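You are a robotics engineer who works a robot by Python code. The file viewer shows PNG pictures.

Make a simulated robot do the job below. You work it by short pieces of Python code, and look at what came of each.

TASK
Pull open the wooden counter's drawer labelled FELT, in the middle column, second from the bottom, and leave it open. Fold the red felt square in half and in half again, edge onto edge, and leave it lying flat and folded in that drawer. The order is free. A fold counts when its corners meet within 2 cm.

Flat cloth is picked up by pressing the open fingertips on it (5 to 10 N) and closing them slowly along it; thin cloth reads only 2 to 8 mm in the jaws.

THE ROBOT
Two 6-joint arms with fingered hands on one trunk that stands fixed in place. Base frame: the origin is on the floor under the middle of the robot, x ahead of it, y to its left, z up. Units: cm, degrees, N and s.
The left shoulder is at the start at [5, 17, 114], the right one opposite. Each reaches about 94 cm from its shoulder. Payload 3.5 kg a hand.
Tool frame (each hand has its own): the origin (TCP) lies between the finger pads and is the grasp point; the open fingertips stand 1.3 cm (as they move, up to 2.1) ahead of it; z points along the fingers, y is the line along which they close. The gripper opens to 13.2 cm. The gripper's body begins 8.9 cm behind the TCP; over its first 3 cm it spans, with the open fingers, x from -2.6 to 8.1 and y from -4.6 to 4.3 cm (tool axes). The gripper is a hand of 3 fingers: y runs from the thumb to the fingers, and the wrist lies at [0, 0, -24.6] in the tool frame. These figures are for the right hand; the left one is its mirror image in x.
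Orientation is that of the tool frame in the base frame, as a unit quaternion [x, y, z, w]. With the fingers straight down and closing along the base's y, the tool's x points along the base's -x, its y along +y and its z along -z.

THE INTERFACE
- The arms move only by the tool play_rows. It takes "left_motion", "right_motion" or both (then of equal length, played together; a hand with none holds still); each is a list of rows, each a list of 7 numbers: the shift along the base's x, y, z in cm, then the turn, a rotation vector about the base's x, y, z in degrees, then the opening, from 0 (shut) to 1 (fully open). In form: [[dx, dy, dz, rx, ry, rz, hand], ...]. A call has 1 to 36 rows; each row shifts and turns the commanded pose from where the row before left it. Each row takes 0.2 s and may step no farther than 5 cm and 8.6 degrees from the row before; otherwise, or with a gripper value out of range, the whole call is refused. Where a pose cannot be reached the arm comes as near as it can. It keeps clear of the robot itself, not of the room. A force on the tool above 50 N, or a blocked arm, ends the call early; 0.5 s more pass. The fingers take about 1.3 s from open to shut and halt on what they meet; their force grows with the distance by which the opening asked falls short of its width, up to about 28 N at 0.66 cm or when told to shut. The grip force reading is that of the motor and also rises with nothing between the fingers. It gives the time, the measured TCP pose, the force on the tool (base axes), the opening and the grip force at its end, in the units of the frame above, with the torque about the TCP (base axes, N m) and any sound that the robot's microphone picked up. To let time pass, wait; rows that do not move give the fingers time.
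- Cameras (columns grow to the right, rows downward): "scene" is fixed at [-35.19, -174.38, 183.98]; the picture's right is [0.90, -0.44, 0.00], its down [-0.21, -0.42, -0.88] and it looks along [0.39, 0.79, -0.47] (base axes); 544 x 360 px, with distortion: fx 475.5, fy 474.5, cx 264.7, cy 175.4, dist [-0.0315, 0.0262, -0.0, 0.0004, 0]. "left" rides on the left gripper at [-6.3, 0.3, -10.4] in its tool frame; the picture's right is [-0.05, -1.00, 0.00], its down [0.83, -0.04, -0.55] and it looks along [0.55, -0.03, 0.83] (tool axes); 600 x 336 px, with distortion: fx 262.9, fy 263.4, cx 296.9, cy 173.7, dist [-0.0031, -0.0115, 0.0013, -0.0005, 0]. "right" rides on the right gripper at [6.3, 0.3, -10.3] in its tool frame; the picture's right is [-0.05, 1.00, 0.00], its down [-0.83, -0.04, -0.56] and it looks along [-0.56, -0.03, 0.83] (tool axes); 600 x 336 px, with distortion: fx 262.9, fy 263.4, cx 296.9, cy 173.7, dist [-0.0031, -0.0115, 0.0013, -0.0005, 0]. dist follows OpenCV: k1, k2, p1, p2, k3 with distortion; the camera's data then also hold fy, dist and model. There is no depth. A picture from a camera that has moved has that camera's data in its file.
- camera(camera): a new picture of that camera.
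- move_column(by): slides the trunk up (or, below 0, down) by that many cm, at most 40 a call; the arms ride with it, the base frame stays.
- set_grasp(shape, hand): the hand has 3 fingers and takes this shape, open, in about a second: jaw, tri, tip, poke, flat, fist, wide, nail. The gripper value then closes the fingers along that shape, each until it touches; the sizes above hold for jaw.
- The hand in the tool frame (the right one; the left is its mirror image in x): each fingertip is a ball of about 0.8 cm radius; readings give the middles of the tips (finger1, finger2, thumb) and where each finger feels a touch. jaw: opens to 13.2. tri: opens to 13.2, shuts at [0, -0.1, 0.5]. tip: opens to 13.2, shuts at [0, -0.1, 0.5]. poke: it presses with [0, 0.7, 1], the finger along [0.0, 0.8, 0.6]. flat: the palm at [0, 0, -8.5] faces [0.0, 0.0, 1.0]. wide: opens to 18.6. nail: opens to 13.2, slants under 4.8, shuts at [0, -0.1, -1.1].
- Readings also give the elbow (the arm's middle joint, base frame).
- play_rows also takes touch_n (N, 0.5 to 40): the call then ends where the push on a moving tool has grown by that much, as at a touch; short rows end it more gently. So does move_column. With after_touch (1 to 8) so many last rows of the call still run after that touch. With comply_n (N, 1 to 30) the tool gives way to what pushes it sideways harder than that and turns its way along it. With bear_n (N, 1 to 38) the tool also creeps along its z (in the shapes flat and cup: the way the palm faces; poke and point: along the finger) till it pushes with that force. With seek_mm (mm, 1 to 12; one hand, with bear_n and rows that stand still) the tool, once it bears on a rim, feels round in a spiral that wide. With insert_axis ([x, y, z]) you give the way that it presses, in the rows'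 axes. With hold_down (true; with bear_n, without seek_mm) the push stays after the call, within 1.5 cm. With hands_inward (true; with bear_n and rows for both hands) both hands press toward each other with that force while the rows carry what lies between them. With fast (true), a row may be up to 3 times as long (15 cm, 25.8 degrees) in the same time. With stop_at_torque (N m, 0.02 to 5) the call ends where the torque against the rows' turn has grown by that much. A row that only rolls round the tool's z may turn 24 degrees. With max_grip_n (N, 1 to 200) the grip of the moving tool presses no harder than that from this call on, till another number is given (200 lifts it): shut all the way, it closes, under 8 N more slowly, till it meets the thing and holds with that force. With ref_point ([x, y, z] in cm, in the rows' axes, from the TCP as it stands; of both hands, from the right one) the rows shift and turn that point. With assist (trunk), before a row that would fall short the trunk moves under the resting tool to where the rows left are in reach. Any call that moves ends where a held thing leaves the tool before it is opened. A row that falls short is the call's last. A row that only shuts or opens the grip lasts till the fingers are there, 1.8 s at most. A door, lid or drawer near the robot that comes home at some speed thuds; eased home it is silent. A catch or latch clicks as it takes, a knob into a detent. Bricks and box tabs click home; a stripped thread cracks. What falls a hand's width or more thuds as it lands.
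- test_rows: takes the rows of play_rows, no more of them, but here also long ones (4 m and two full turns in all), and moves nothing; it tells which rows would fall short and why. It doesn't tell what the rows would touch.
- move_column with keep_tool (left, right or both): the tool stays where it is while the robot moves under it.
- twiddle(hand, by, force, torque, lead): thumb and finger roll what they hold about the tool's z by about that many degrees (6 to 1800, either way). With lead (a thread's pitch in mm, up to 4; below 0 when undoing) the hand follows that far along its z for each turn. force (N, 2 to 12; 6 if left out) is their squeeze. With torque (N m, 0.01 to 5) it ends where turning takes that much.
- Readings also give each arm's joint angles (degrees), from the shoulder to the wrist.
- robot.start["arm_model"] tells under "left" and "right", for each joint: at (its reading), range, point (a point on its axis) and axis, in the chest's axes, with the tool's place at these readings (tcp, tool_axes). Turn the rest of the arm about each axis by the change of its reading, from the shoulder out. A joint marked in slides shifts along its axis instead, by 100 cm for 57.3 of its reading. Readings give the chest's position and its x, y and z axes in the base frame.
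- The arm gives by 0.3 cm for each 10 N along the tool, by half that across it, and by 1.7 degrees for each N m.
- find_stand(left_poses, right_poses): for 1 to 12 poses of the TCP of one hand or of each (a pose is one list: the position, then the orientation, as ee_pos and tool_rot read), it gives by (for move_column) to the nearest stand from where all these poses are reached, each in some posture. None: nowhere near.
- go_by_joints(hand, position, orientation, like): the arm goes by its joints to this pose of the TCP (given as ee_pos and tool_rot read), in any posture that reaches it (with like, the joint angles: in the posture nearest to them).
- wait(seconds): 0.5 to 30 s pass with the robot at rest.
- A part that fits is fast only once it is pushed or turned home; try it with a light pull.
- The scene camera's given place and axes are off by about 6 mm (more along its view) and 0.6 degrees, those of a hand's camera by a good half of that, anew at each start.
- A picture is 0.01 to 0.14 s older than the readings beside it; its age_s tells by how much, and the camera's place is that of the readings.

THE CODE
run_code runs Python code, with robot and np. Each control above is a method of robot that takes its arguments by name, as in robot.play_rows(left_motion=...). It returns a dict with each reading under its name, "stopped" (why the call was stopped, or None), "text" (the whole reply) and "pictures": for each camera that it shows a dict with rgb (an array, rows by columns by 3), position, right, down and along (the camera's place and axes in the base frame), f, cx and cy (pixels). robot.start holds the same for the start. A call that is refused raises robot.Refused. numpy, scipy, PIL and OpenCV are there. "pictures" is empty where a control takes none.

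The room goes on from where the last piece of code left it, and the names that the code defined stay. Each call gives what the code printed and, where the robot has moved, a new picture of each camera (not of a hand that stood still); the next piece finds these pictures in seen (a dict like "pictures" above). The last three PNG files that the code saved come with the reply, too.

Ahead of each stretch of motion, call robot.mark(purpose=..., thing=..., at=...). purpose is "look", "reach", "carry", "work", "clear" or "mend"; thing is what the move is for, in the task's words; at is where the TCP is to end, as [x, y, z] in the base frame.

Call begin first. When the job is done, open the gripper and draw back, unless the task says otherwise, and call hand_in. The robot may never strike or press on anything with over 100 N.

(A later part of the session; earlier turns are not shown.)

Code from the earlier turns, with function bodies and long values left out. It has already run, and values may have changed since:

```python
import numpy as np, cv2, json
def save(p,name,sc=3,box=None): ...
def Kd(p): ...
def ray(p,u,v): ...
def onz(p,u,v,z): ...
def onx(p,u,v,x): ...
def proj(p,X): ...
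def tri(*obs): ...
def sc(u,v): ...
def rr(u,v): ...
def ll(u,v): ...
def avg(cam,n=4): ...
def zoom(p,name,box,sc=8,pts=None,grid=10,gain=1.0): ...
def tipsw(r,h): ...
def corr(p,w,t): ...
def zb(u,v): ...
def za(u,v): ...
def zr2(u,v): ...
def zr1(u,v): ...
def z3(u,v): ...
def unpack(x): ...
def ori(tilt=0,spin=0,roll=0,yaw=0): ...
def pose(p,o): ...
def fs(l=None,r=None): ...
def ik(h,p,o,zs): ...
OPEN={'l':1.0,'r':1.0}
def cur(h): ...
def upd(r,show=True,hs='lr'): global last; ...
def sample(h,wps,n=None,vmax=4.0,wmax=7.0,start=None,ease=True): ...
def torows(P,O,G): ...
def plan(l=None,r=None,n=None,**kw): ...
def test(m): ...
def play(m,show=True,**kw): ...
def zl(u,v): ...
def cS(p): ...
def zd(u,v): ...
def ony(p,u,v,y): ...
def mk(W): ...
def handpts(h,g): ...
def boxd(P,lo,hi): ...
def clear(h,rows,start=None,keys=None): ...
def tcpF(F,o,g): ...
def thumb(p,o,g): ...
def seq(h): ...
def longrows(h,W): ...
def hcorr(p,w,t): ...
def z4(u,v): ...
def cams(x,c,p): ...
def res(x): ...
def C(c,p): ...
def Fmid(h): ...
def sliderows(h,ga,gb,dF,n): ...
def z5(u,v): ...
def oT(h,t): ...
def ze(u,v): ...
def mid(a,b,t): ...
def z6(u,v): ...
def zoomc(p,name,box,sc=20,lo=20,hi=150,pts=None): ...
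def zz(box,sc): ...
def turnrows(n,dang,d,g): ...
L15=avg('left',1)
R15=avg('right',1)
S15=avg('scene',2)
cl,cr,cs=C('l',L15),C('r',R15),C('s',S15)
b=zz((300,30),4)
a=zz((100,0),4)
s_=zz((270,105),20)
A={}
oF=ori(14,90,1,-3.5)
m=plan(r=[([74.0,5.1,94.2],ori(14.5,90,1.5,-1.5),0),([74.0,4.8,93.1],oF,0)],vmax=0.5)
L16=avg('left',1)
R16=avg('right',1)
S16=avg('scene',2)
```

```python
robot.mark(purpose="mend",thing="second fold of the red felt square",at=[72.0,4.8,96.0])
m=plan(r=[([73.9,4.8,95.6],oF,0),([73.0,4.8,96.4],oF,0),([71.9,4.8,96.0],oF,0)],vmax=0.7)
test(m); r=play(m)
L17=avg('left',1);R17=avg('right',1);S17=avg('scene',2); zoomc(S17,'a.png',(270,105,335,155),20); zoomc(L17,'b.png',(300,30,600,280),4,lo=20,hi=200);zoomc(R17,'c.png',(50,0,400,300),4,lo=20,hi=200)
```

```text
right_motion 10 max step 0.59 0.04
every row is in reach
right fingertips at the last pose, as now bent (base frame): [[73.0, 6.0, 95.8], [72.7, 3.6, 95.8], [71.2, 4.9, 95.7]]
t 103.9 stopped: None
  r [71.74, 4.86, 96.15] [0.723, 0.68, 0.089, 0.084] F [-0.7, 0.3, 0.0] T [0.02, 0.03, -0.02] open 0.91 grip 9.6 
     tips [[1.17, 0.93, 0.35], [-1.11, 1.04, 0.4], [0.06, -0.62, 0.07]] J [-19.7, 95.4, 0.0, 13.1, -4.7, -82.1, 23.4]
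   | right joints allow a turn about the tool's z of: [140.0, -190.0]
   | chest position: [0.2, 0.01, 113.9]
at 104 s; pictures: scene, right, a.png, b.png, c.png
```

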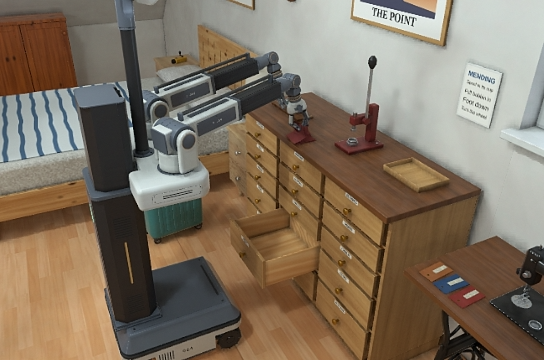

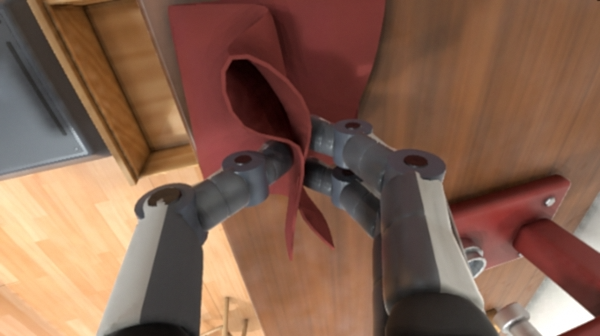

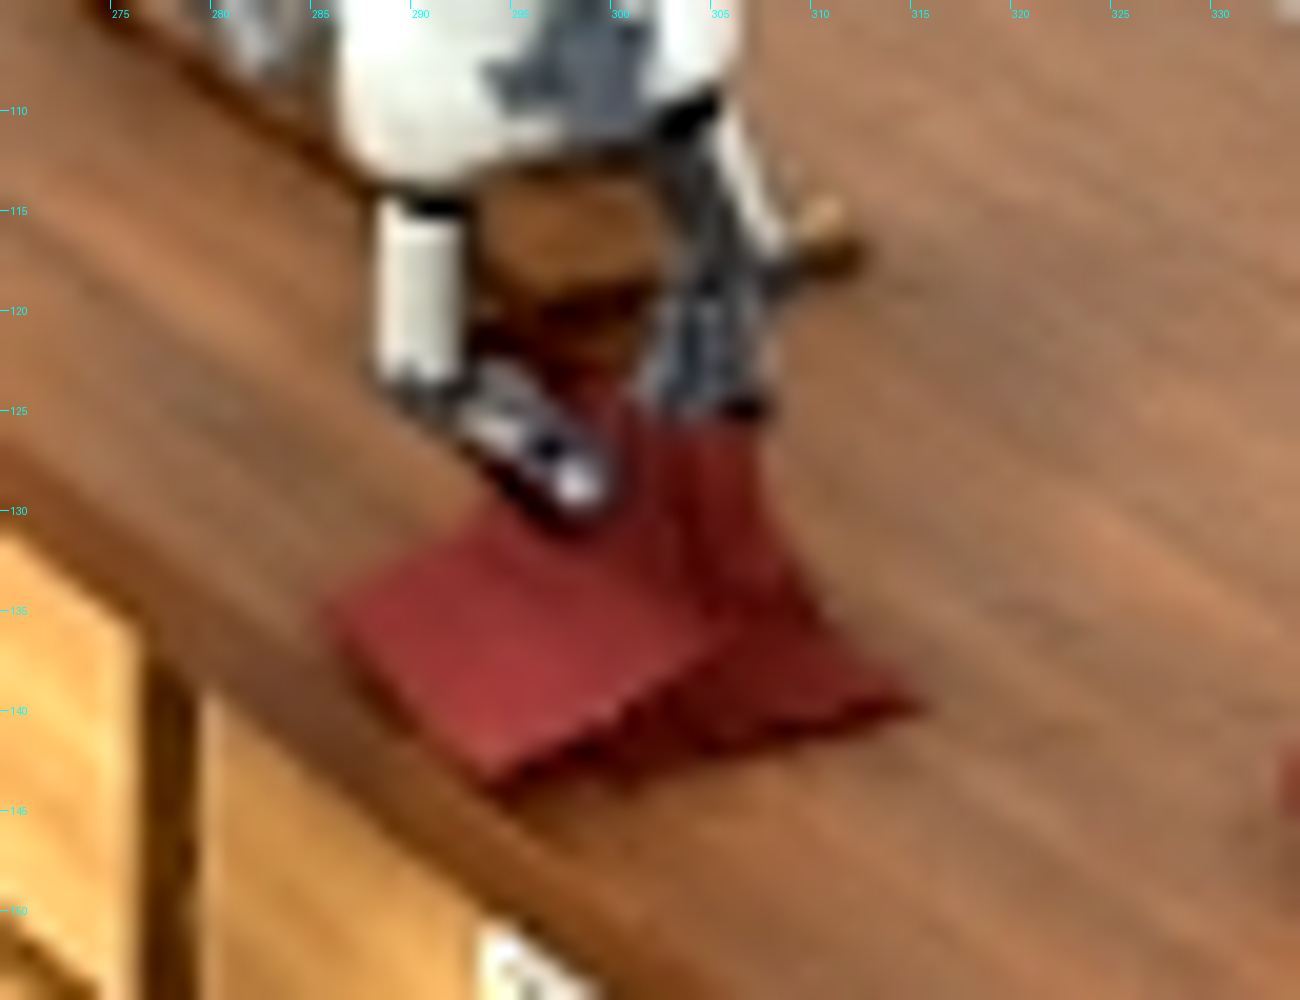

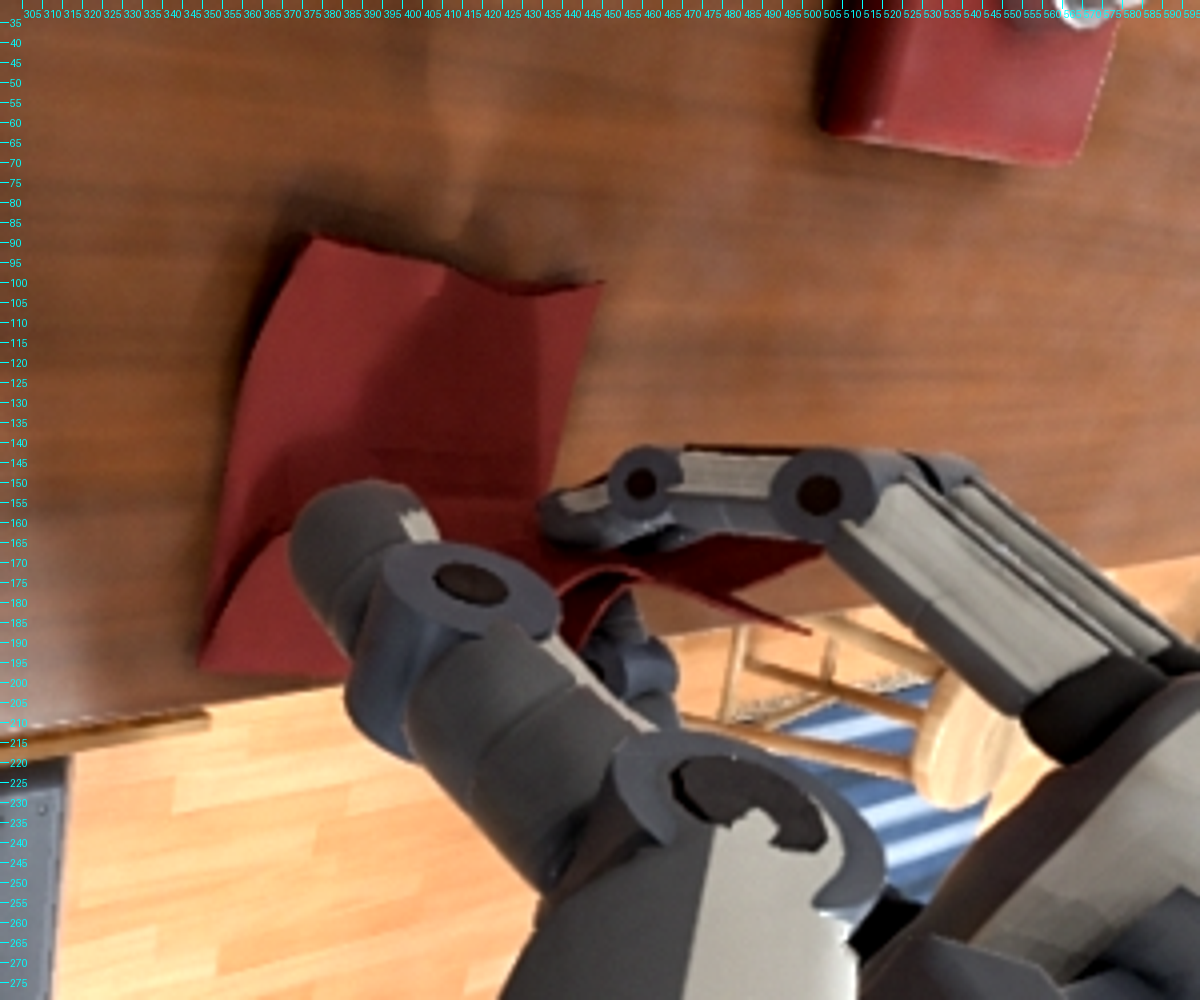

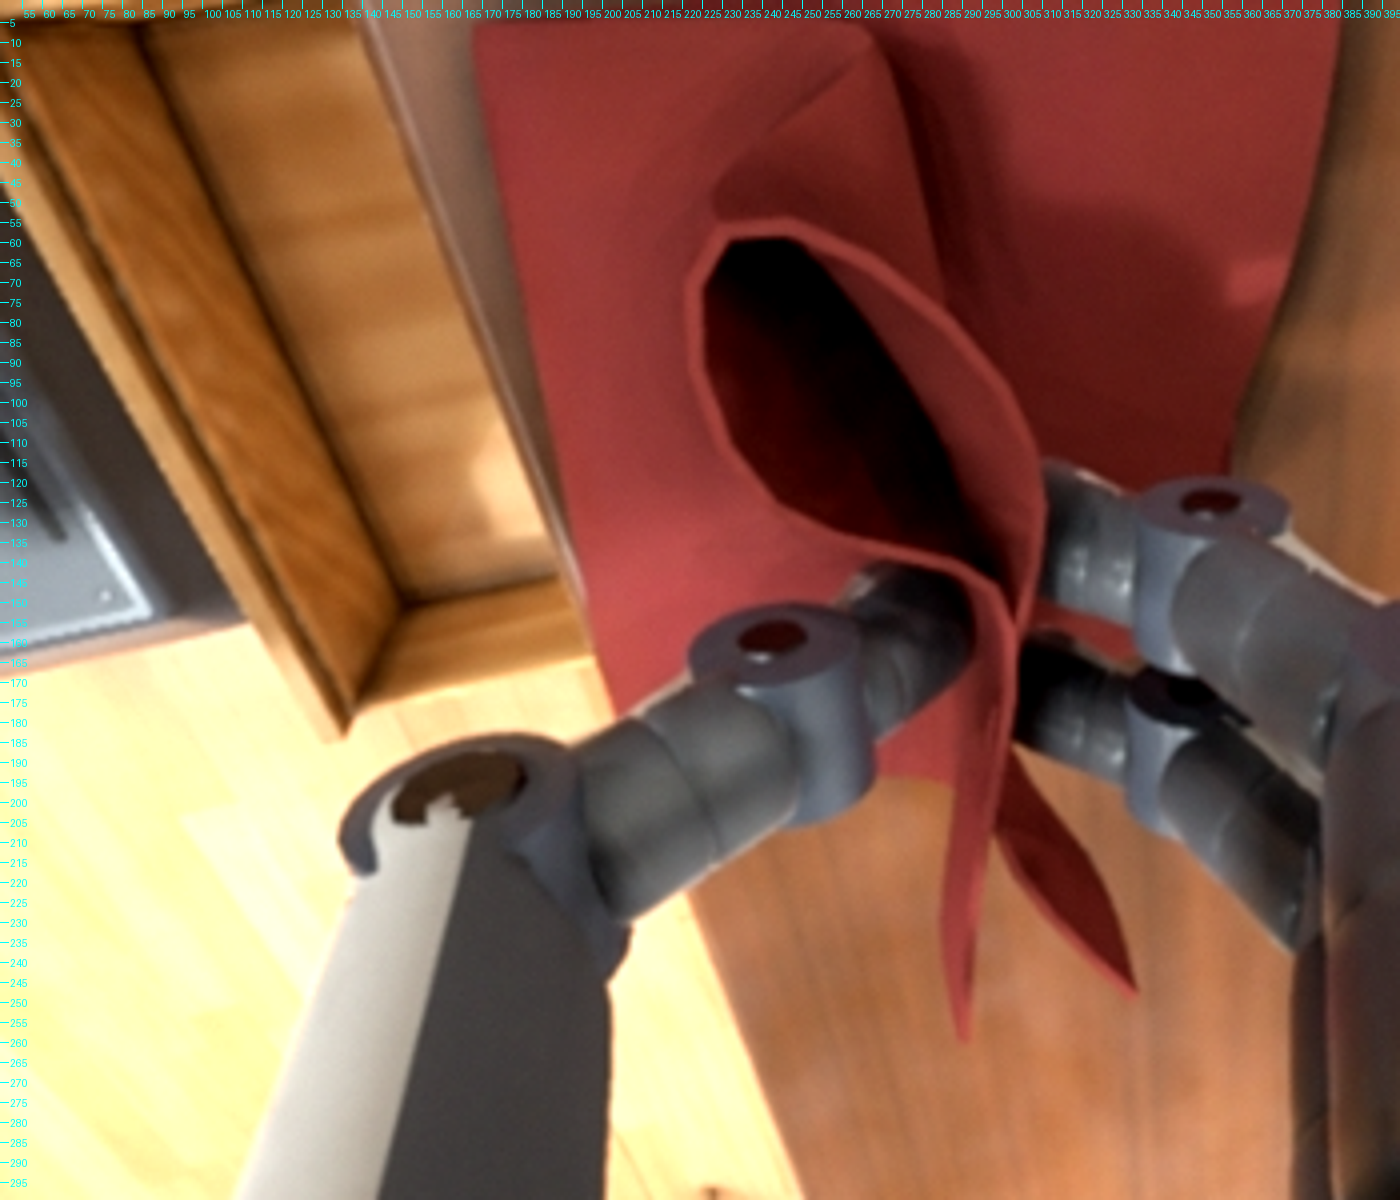

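```python
cl,cr,cs=C('l',L17),C('r',R17),C('s',S17); b=zz((300,30),4); a=zz((50,0),4); s_=zz((270,105),20)
print('crease2',tri((cl,*b(198,668)),(cr,*a(473,28)),(cs,*s_(322,610))),ony(cs,*s_(485,782),0.3).round(1))
robot.mark(purpose="work",thing="second fold of the red felt square",at=[75.4,4.6,95.2])
m=plan(r=[([72.3,4.8,95.3],oF,0)],vmax=0.6); rows=m['right_motion']; g=0
for gn in (0.1,0.19,0.28,0.36):
    d=oF.apply([0,6.6*(gn-g),0]); d[2]=-0.03; d[0]+=0.15; rows.append([*map(float,d),0,0,0,gn]); g=gn
rows+=[[0,0,0,0,0,0,g]]*2
test(m); r=play(m)
L18=avg('left',1);R18=avg('right',1);S18=avg('scene',2); zoomc(S18,'a.png',(270,105,335,155),20); zoomc(L18,'b.png',(300,30,600,280),4,lo=20,hi=200);zoomc(R18,'c.png',(50,0,400,300),4,lo=20,hi=200)
```

```text
crease2 (array([67.55, 11.6 , 90.08]), [0.15, 0.07, 0.1]) [65.9  0.3 90.5]
right_motion 10 max step 0.79 0.06
every row is in reach
right fingertips at the last pose, as now bent (base frame): [[76.5, 5.8, 94.8], [76.3, 3.4, 94.8], [74.7, 4.7, 94.7]]
t 105.9 stopped: None
  r [75.47, 4.75, 94.81] [0.723, 0.68, 0.088, 0.083] F [-0.5, 0.4, 0.7] T [0.01, 0.0, -0.01] open 4.62 grip 0.0 
     tips [[1.22, 3.14, 0.5], [-1.17, 3.08, 0.45], [0.03, -3.3, 0.42]] J [-18.6, 94.2, 0.0, 14.9, -4.4, -80.8, 22.3]
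   | right joints allow a turn about the tool's z of: [150.0, -190.0]
   | chest position: [0.2, 0.01, 113.9]
at 106 s; pictures: scene, right, a.png, b.png, c.png
```

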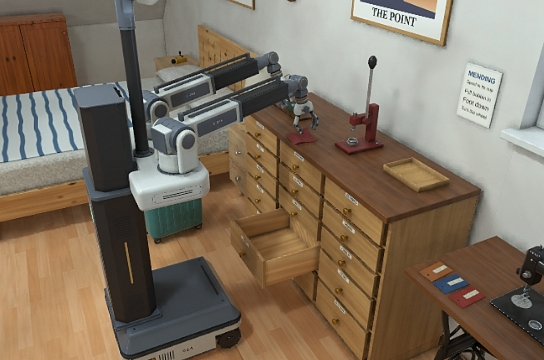

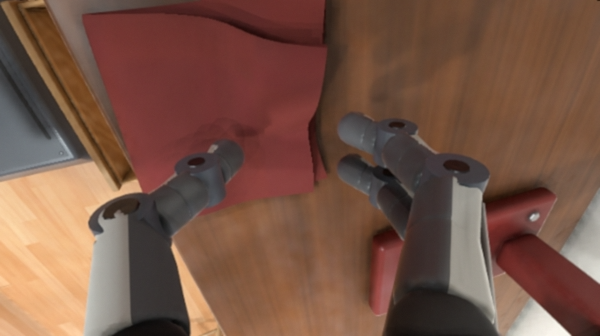

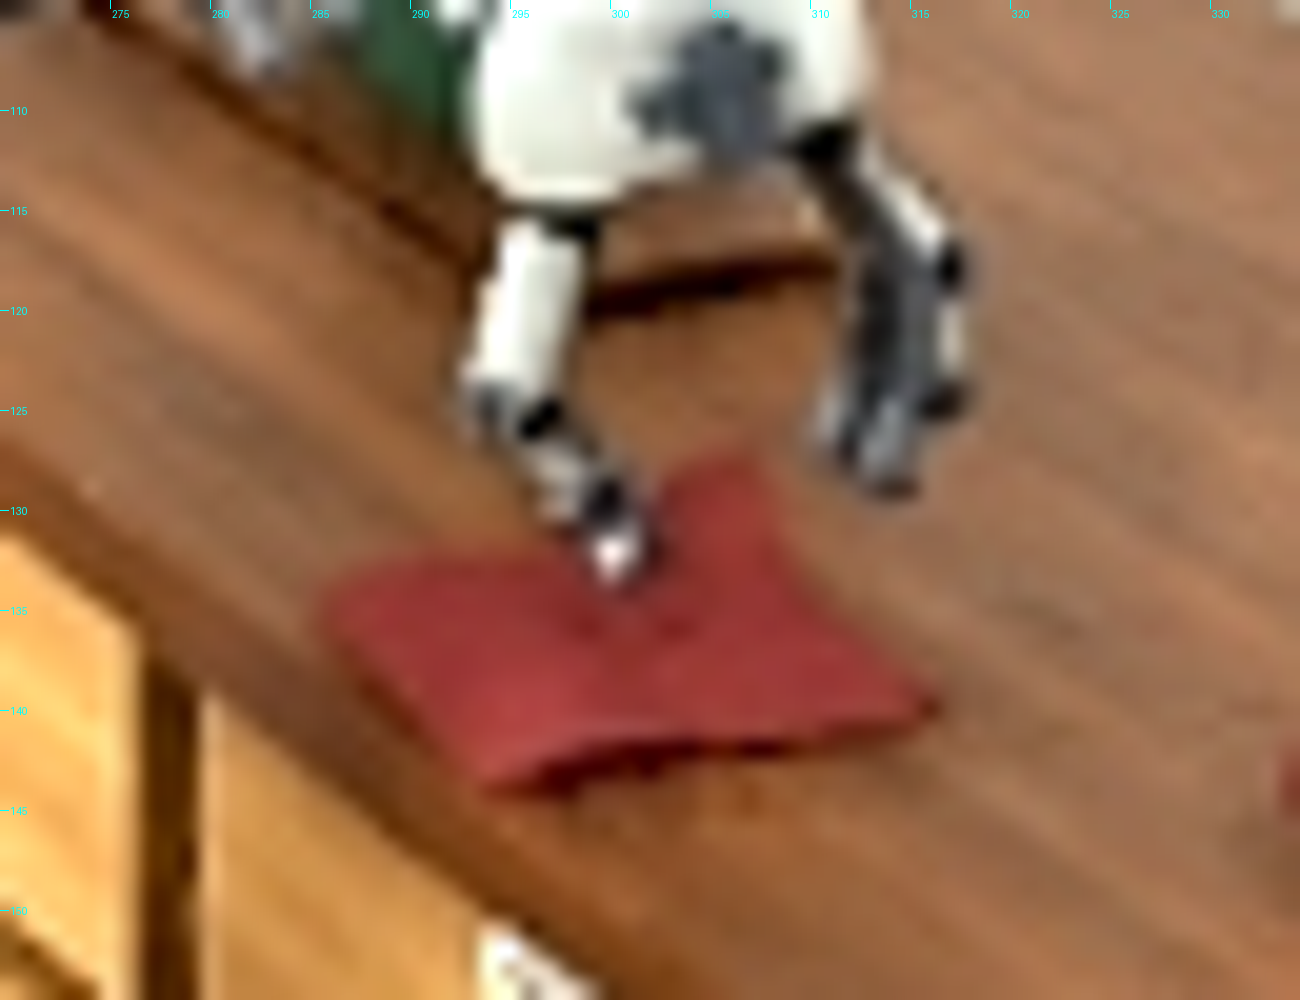

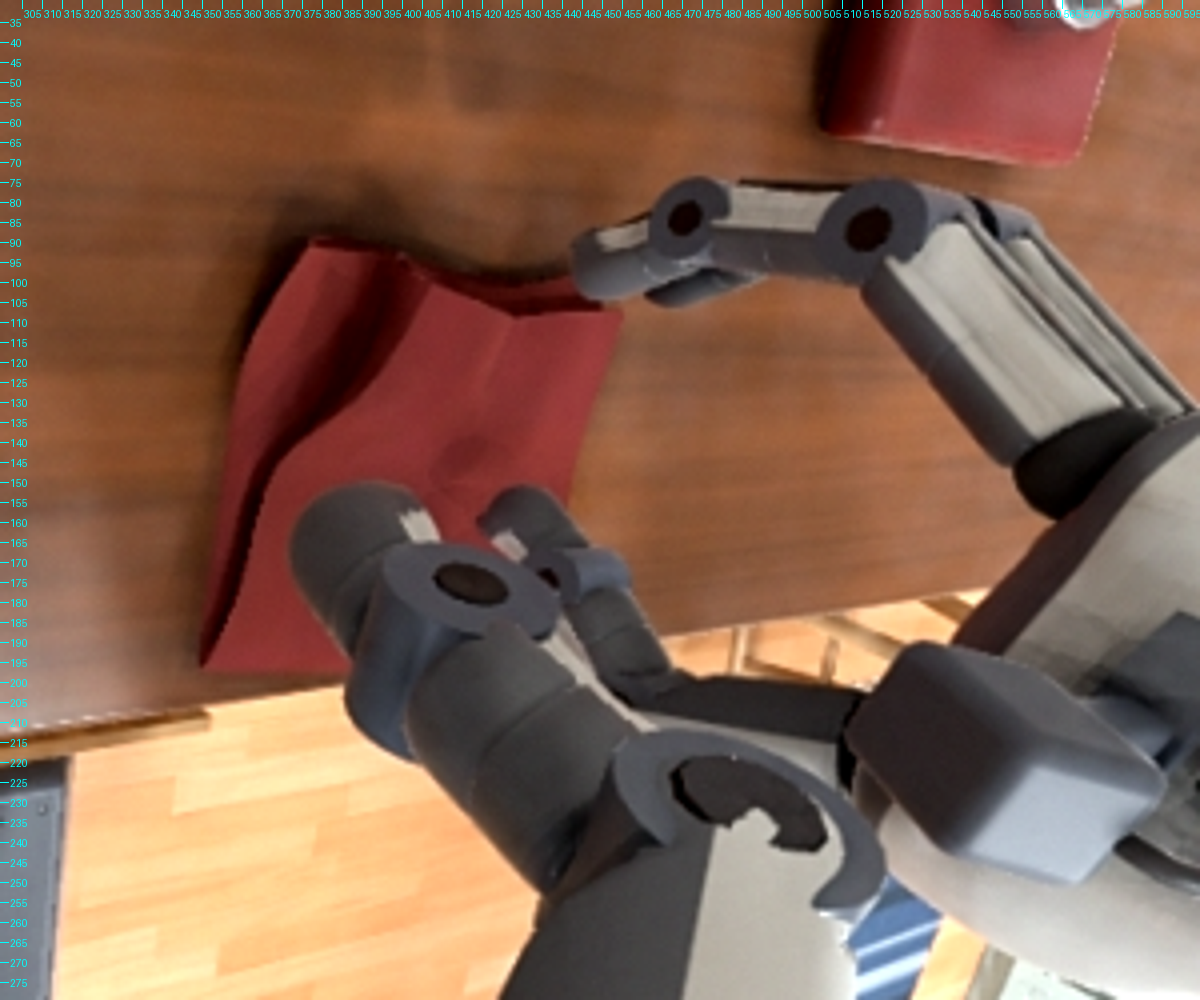

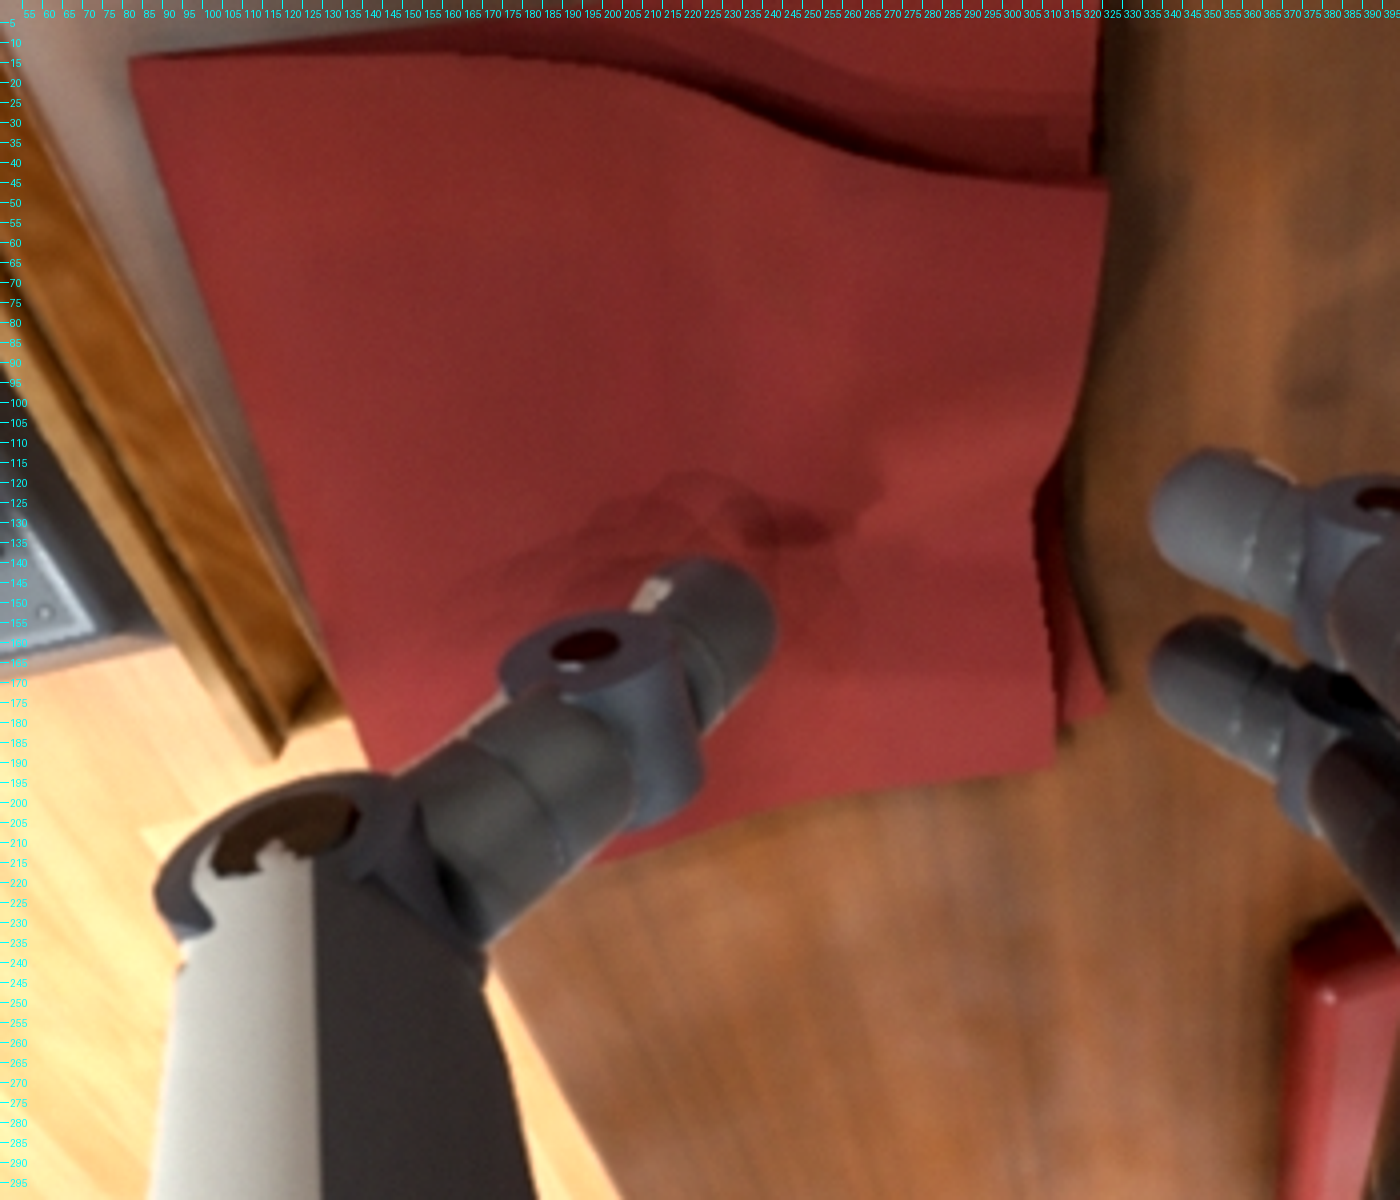

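```python
L18=avg('left',3);R18=avg('right',3);S18=avg('scene',4)
cl,cr,cs=C('l',L18),C('r',R18),C('s',S18)
print('top crease end',tri((cl,*b(402,256)),(cr,*a(1110,180))))
print('top free corner',tri((cl,*b(624,311)),(cr,*a(1055,768))))
print('second corner',[onz(cr,*a(1110,710),z).round(1) for z in (90.15,90.6,91)])
print('bottom crease end',[onz(cl,*b(310,240),z).round(1) for z in (91,91.5,92)])
print('top edge',[[onz(cr,*a(*q),z).round(1) for z in (91.5,92.5)] for q in [(130,60),(450,52),(680,80),(860,160)]])
zoomc(L18,'a.png',(345,75,465,205),10,lo=10,hi=150); zoomc(R18,'b.png',(200,0,360,210),6,lo=10,hi=160); zoomc(S18,'c.png',(280,118,325,150),28,lo=10,hi=130)
```

```text
top crease end (array([78.49,  9.09, 92.56]), [0.04, 0.04])
top free corner (array([77.32, -0.46, 91.25]), [0.08, 0.08])
second corner [array([78.8, -0.4, 90.2]), array([78.7, -0. , 90.6]), array([78.6,  0.3, 91. ])]
bottom crease end [array([78.7, 10.5, 91. ]), array([78.7, 10.9, 91.5]), array([78.7, 11.3, 92. ])]
top edge [[array([68.4, 11.7, 91.5]), array([68.7, 11.6, 92.5])], [array([71.5, 11.3, 91.5]), array([71.6, 11.3, 92.5])], [array([73.8, 10.7, 91.5]), array([73.8, 10.7, 92.5])], [array([75.7,  9.6, 91.5]), array([75.6,  9.7, 92.5])]]
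at 106 s; pictures: a.png, b.png, c.png
```

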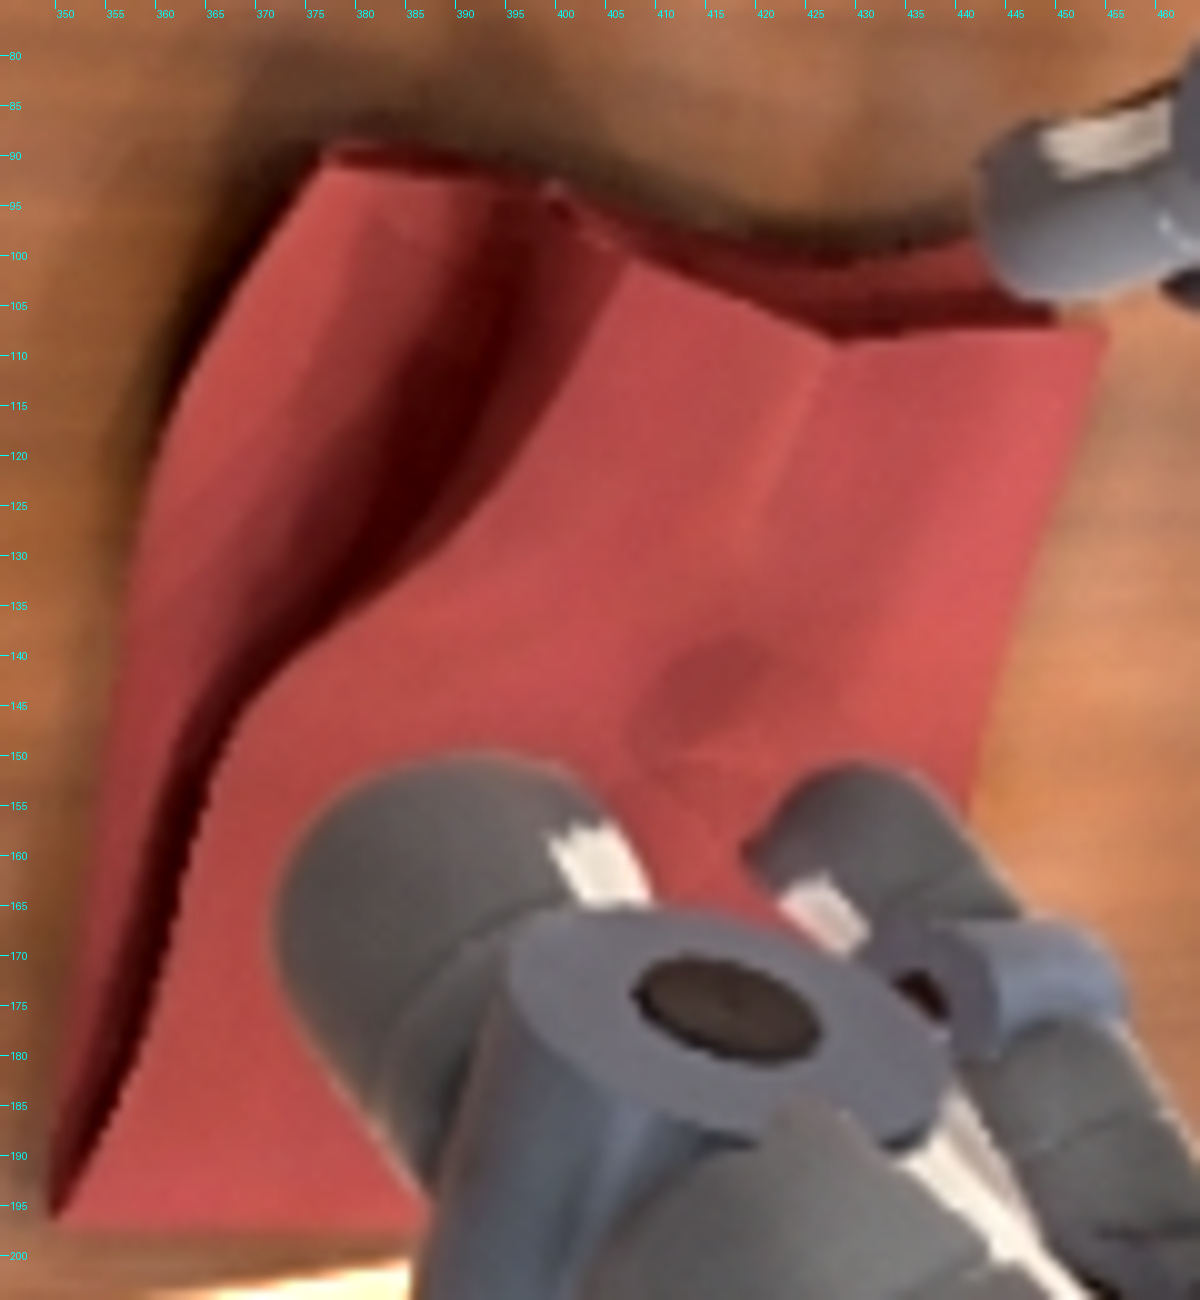

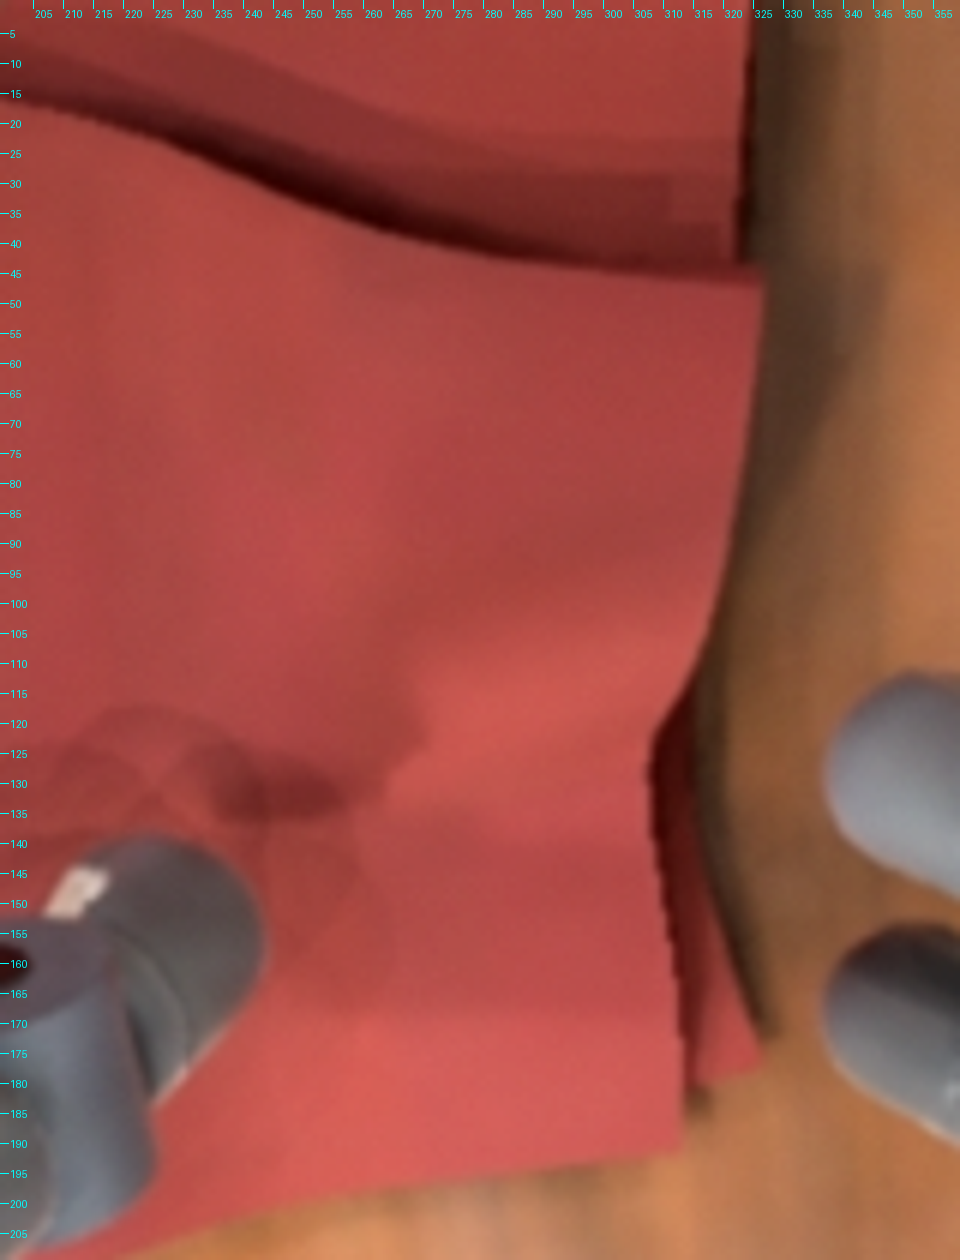

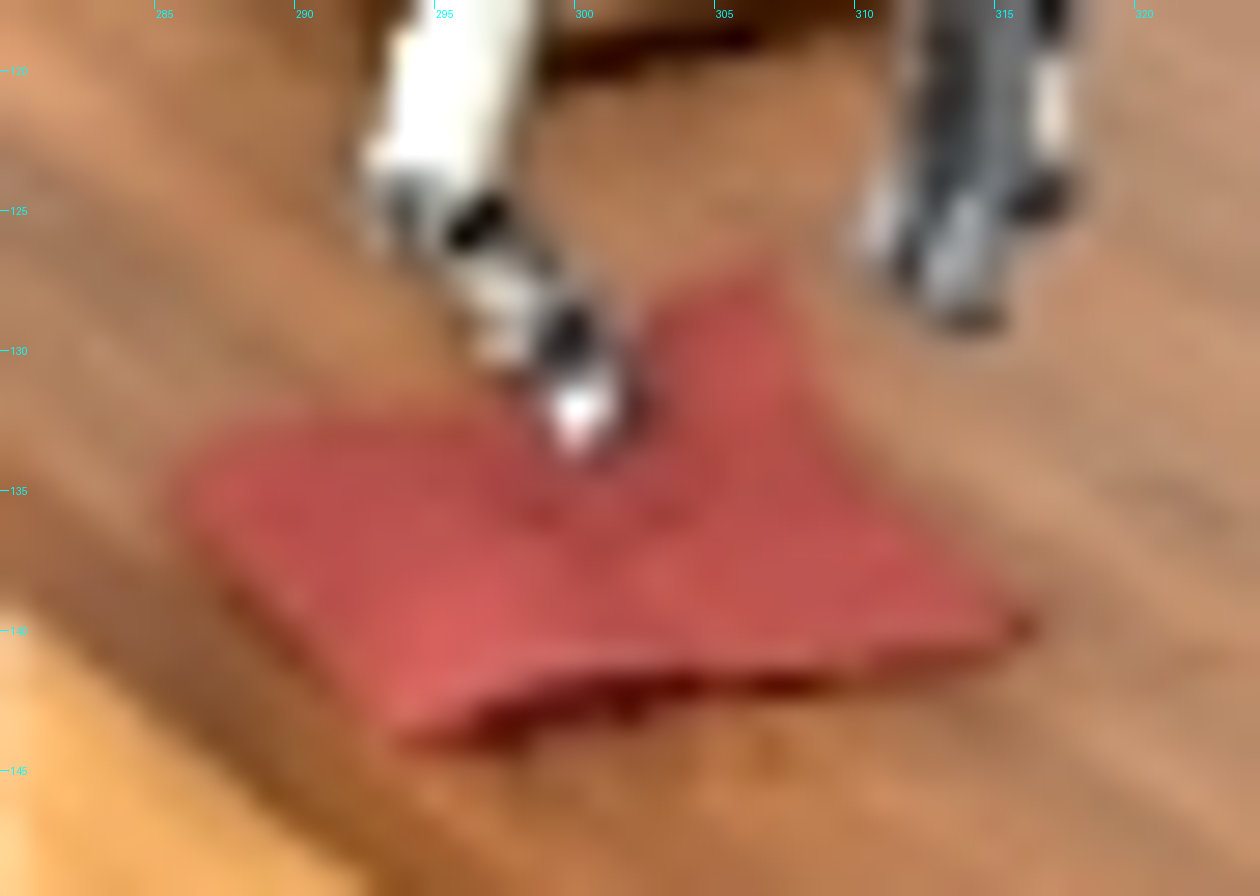

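```python
b2=zz((345,75),10); a2=zz((200,0),6); s2=zz((280,118),28)
print('top kink',tri((cl,*b2(838,343)),(cr,*a2(650,755))))
for nm,q in (('top shoulder',(630,262)),('apex',(555,190)),('bottom end',(325,155))):
    print(nm,[onx(cl,*b2(*q),x).round(1) for x in (78.0,78.4,78.8)])
print('scene peak',[onx(cs,*s2(775,255),x).round(1) for x in (78.0,78.4,78.8)])
for q in [(762,285),(745,440),(725,590)]:
    O,d=ray(cr,*a2(*q)); print(q,[(O+d*(z-O[2])/d[2]).round(1) for z in (92,93,94)])
for q in [(500,490),(420,565),(250,700),(190,870),(130,1090)]:
    print(q,[onz(cl,*b2(*q),z).round(1) for z in (91.5,92.5,93.5)])
```

```text
top kink (array([77.15,  5.16, 92.54]), [0.03, 0.03])
top shoulder [array([78. , 11.7, 96.2]), array([ 78.4,  20.5, 105.2]), array([ 78.8,  29.3, 114.1])]
apex [array([ 78. , -21.5,  59.7]), array([78.4,  5.8, 88.9]), array([ 78.8,  33. , 118.2])]
bottom end [array([  78. , -135.2,  -91.8]), array([ 78.4, -44.7,  21.7]), array([ 78.8,  45.7, 135.1])]
scene peak [array([78. ,  8.8, 93.7]), array([78.4,  9.5, 93.3]), array([78.8, 10.1, 93. ])]
(762, 285) [array([78.7,  8.9, 92. ]), array([78.3,  9. , 93. ]), array([78. ,  9.2, 94. ])]
(745, 440) [array([78.5,  7.7, 92. ]), array([78.1,  7.9, 93. ]), array([77.8,  8.1, 94. ])]
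(725, 590) [array([78.2,  6.4, 92. ]), array([77.9,  6.7, 93. ]), array([77.6,  7. , 94. ])]
(500, 490) [array([75.5,  8.2, 91.5]), array([75.7,  9.1, 92.5]), array([75.8, 10.1, 93.5])]
(420, 565) [array([74.8,  9.1, 91.5]), array([75. , 10. , 92.5]), array([75.2, 10.9, 93.5])]
(250, 700) [array([73.5, 10.9, 91.5]), array([73.7, 11.7, 92.5]), array([74. , 12.5, 93.5])]
(190, 870) [array([71.8, 11.4, 91.5]), array([72.1, 12.2, 92.5]), array([72.4, 12.9, 93.5])]
(130, 1090) [array([69.5, 11.8, 91.5]), array([69.9, 12.5, 92.5]), array([70.4, 13.3, 93.5])]
at 106 s; pictures: none, as the robot has not moved
```

```python
oP=ori(7,0,5,0); gs=0.2
def tcpT(T,o,g): return np.array(T,float)-o.apply([0,-(0.92+6.6*g),0.42])
pp=tcpT([76.0,1.9,96.0],oP,gs); print(pp,ik('l',pp,oP,114),ik('l',tcpT([76.0,1.9,91.5],oP,gs),oP,114))
oRw=ori(46,90,0,8)
wl=[([75.1,21,101],ori(14,0,-19,0),0.52),([75.6,10,99.5],ori(9,0,-3,0),0.3),(pp,oP,gs)]
wr=[([74,3,98.5],ori(17,90,0,-1),0.36),([66,-2.5,98],ori(38,90,0,6),0.33),([64.3,-3,95],oRw,0.3)]
n=22
ml=torows(*sample('l',wl,n=n-5)); mr=torows(*sample('r',wr,n=n-5))
m={'left_motion':[[0,0,0,0,0,0,OPEN['l']]]*5+ml,'right_motion':mr+[[0,0,0,0,0,0,0.3]]*5}
test(m); print(clear('l',m['left_motion'])[0],clear('r',m['right_motion'])[0])
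```

```text
[75.94881488  4.09514356 96.61051193] {'L': np.float64(69.9), 'el': np.float64(5.7), 'yaw': np.float64(-12.5), 'bend': np.float64(89.9)} {'L': np.float64(69.6), 'el': np.float64(2.0), 'yaw': np.float64(-12.5), 'bend': np.float64(86.3)}
left_motion 22 max step 1.37 2.01
right_motion 22 max step 1.53 2.61
every row is in reach
left fingertips at the last pose, as now bent (base frame): [[77.2, 8.5, 96.7], [74.8, 8.5, 96.4], [76.0, -0.4, 95.8]]
right fingertips at the last pose, as now bent (base frame): [[66.5, -1.6, 97.0], [66.8, -4.0, 97.0], [62.2, -3.4, 92.5]]
{} {'top': (3.6, 0)}
at 106 s; pictures: scene
```

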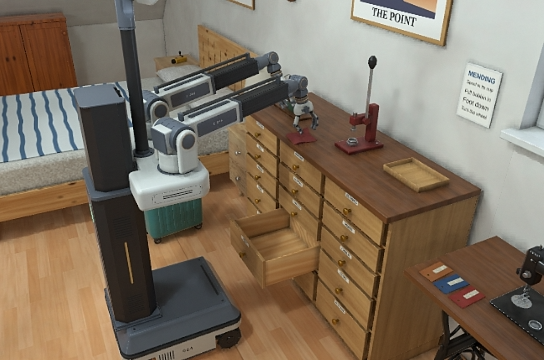

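```python
oP=ori(9,0,5,0); pp=tcpT([76.0,1.9,95.2],oP,gs)
wl=[([75.1,21,101],ori(14,0,-19,0),0.52),([75.6,10,99.5],ori(10,0,-3,0),0.3),(pp,oP,gs)]
ml=torows(*sample('l',wl,n=14)); mr=torows(*sample('r',wr,n=14))
m={'left_motion':[[0,0,0,0,0,0,OPEN['l']]]*4+ml,'right_motion':mr+[[0,0,0,0,0,0,0.3]]*4}
t=robot.test_rows(**m)['text']; print(t); assert t.startswith('every')
robot.mark(purpose="reach",thing="folded red felt square",at=[float(a) for a in pp])
r=play(m)
L19=avg('left',2);R19=avg('right',2); zoomc(L19,'a.png',(100,0,500,300),4,lo=10,hi=170); zoomc(R19,'b.png',(220,0,460,130),6,lo=10,hi=170)
```

```text
every row is in reach
left fingertips at the last pose, as now bent (base frame): [[77.2, 8.5, 95.9], [74.8, 8.6, 95.5], [76.0, -0.4, 95.0]]
right fingertips at the last pose, as now bent (base frame): [[66.6, -1.6, 97.0], [66.8, -4.0, 97.0], [62.2, -3.4, 92.5]]
t 110.0 stopped: None
  l [75.9, 4.06, 95.87] [0.003, 0.996, 0.043, 0.077] F [-0.1, -0.1, 0.4] T [0.02, 0.0, 0.01] open 2.62 grip 0.0 
     tips [[-1.2, 2.16, 0.46], [1.17, 2.14, 0.56], [0.0, -2.24, 0.4]] J [-12.6, 95.2, 0.0, 15.5, -6.7, -87.5, 102.0]
  r [64.17, -3.13, 95.16] [0.607, 0.694, 0.295, 0.252] F [-0.4, 0.0, 0.5] T [-0.01, -0.02, 0.0] open 3.94 grip 0.0 
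     tips [[1.16, 2.93, 0.62], [-1.25, 2.84, 0.58], [0.02, -2.98, 0.37]] J [-15.2, 87.9, 0.0, 0.7, -7.3, -42.6, 10.9]
   | left joints allow a turn about the tool's z of: [270.0, -70.0]
   | right joints allow a turn about the tool's z of: [160.0, -180.0]
   | chest position: [0.18, -0.04, 113.9]
at 110 s; pictures: scene, right, left, a.png, b.png
```

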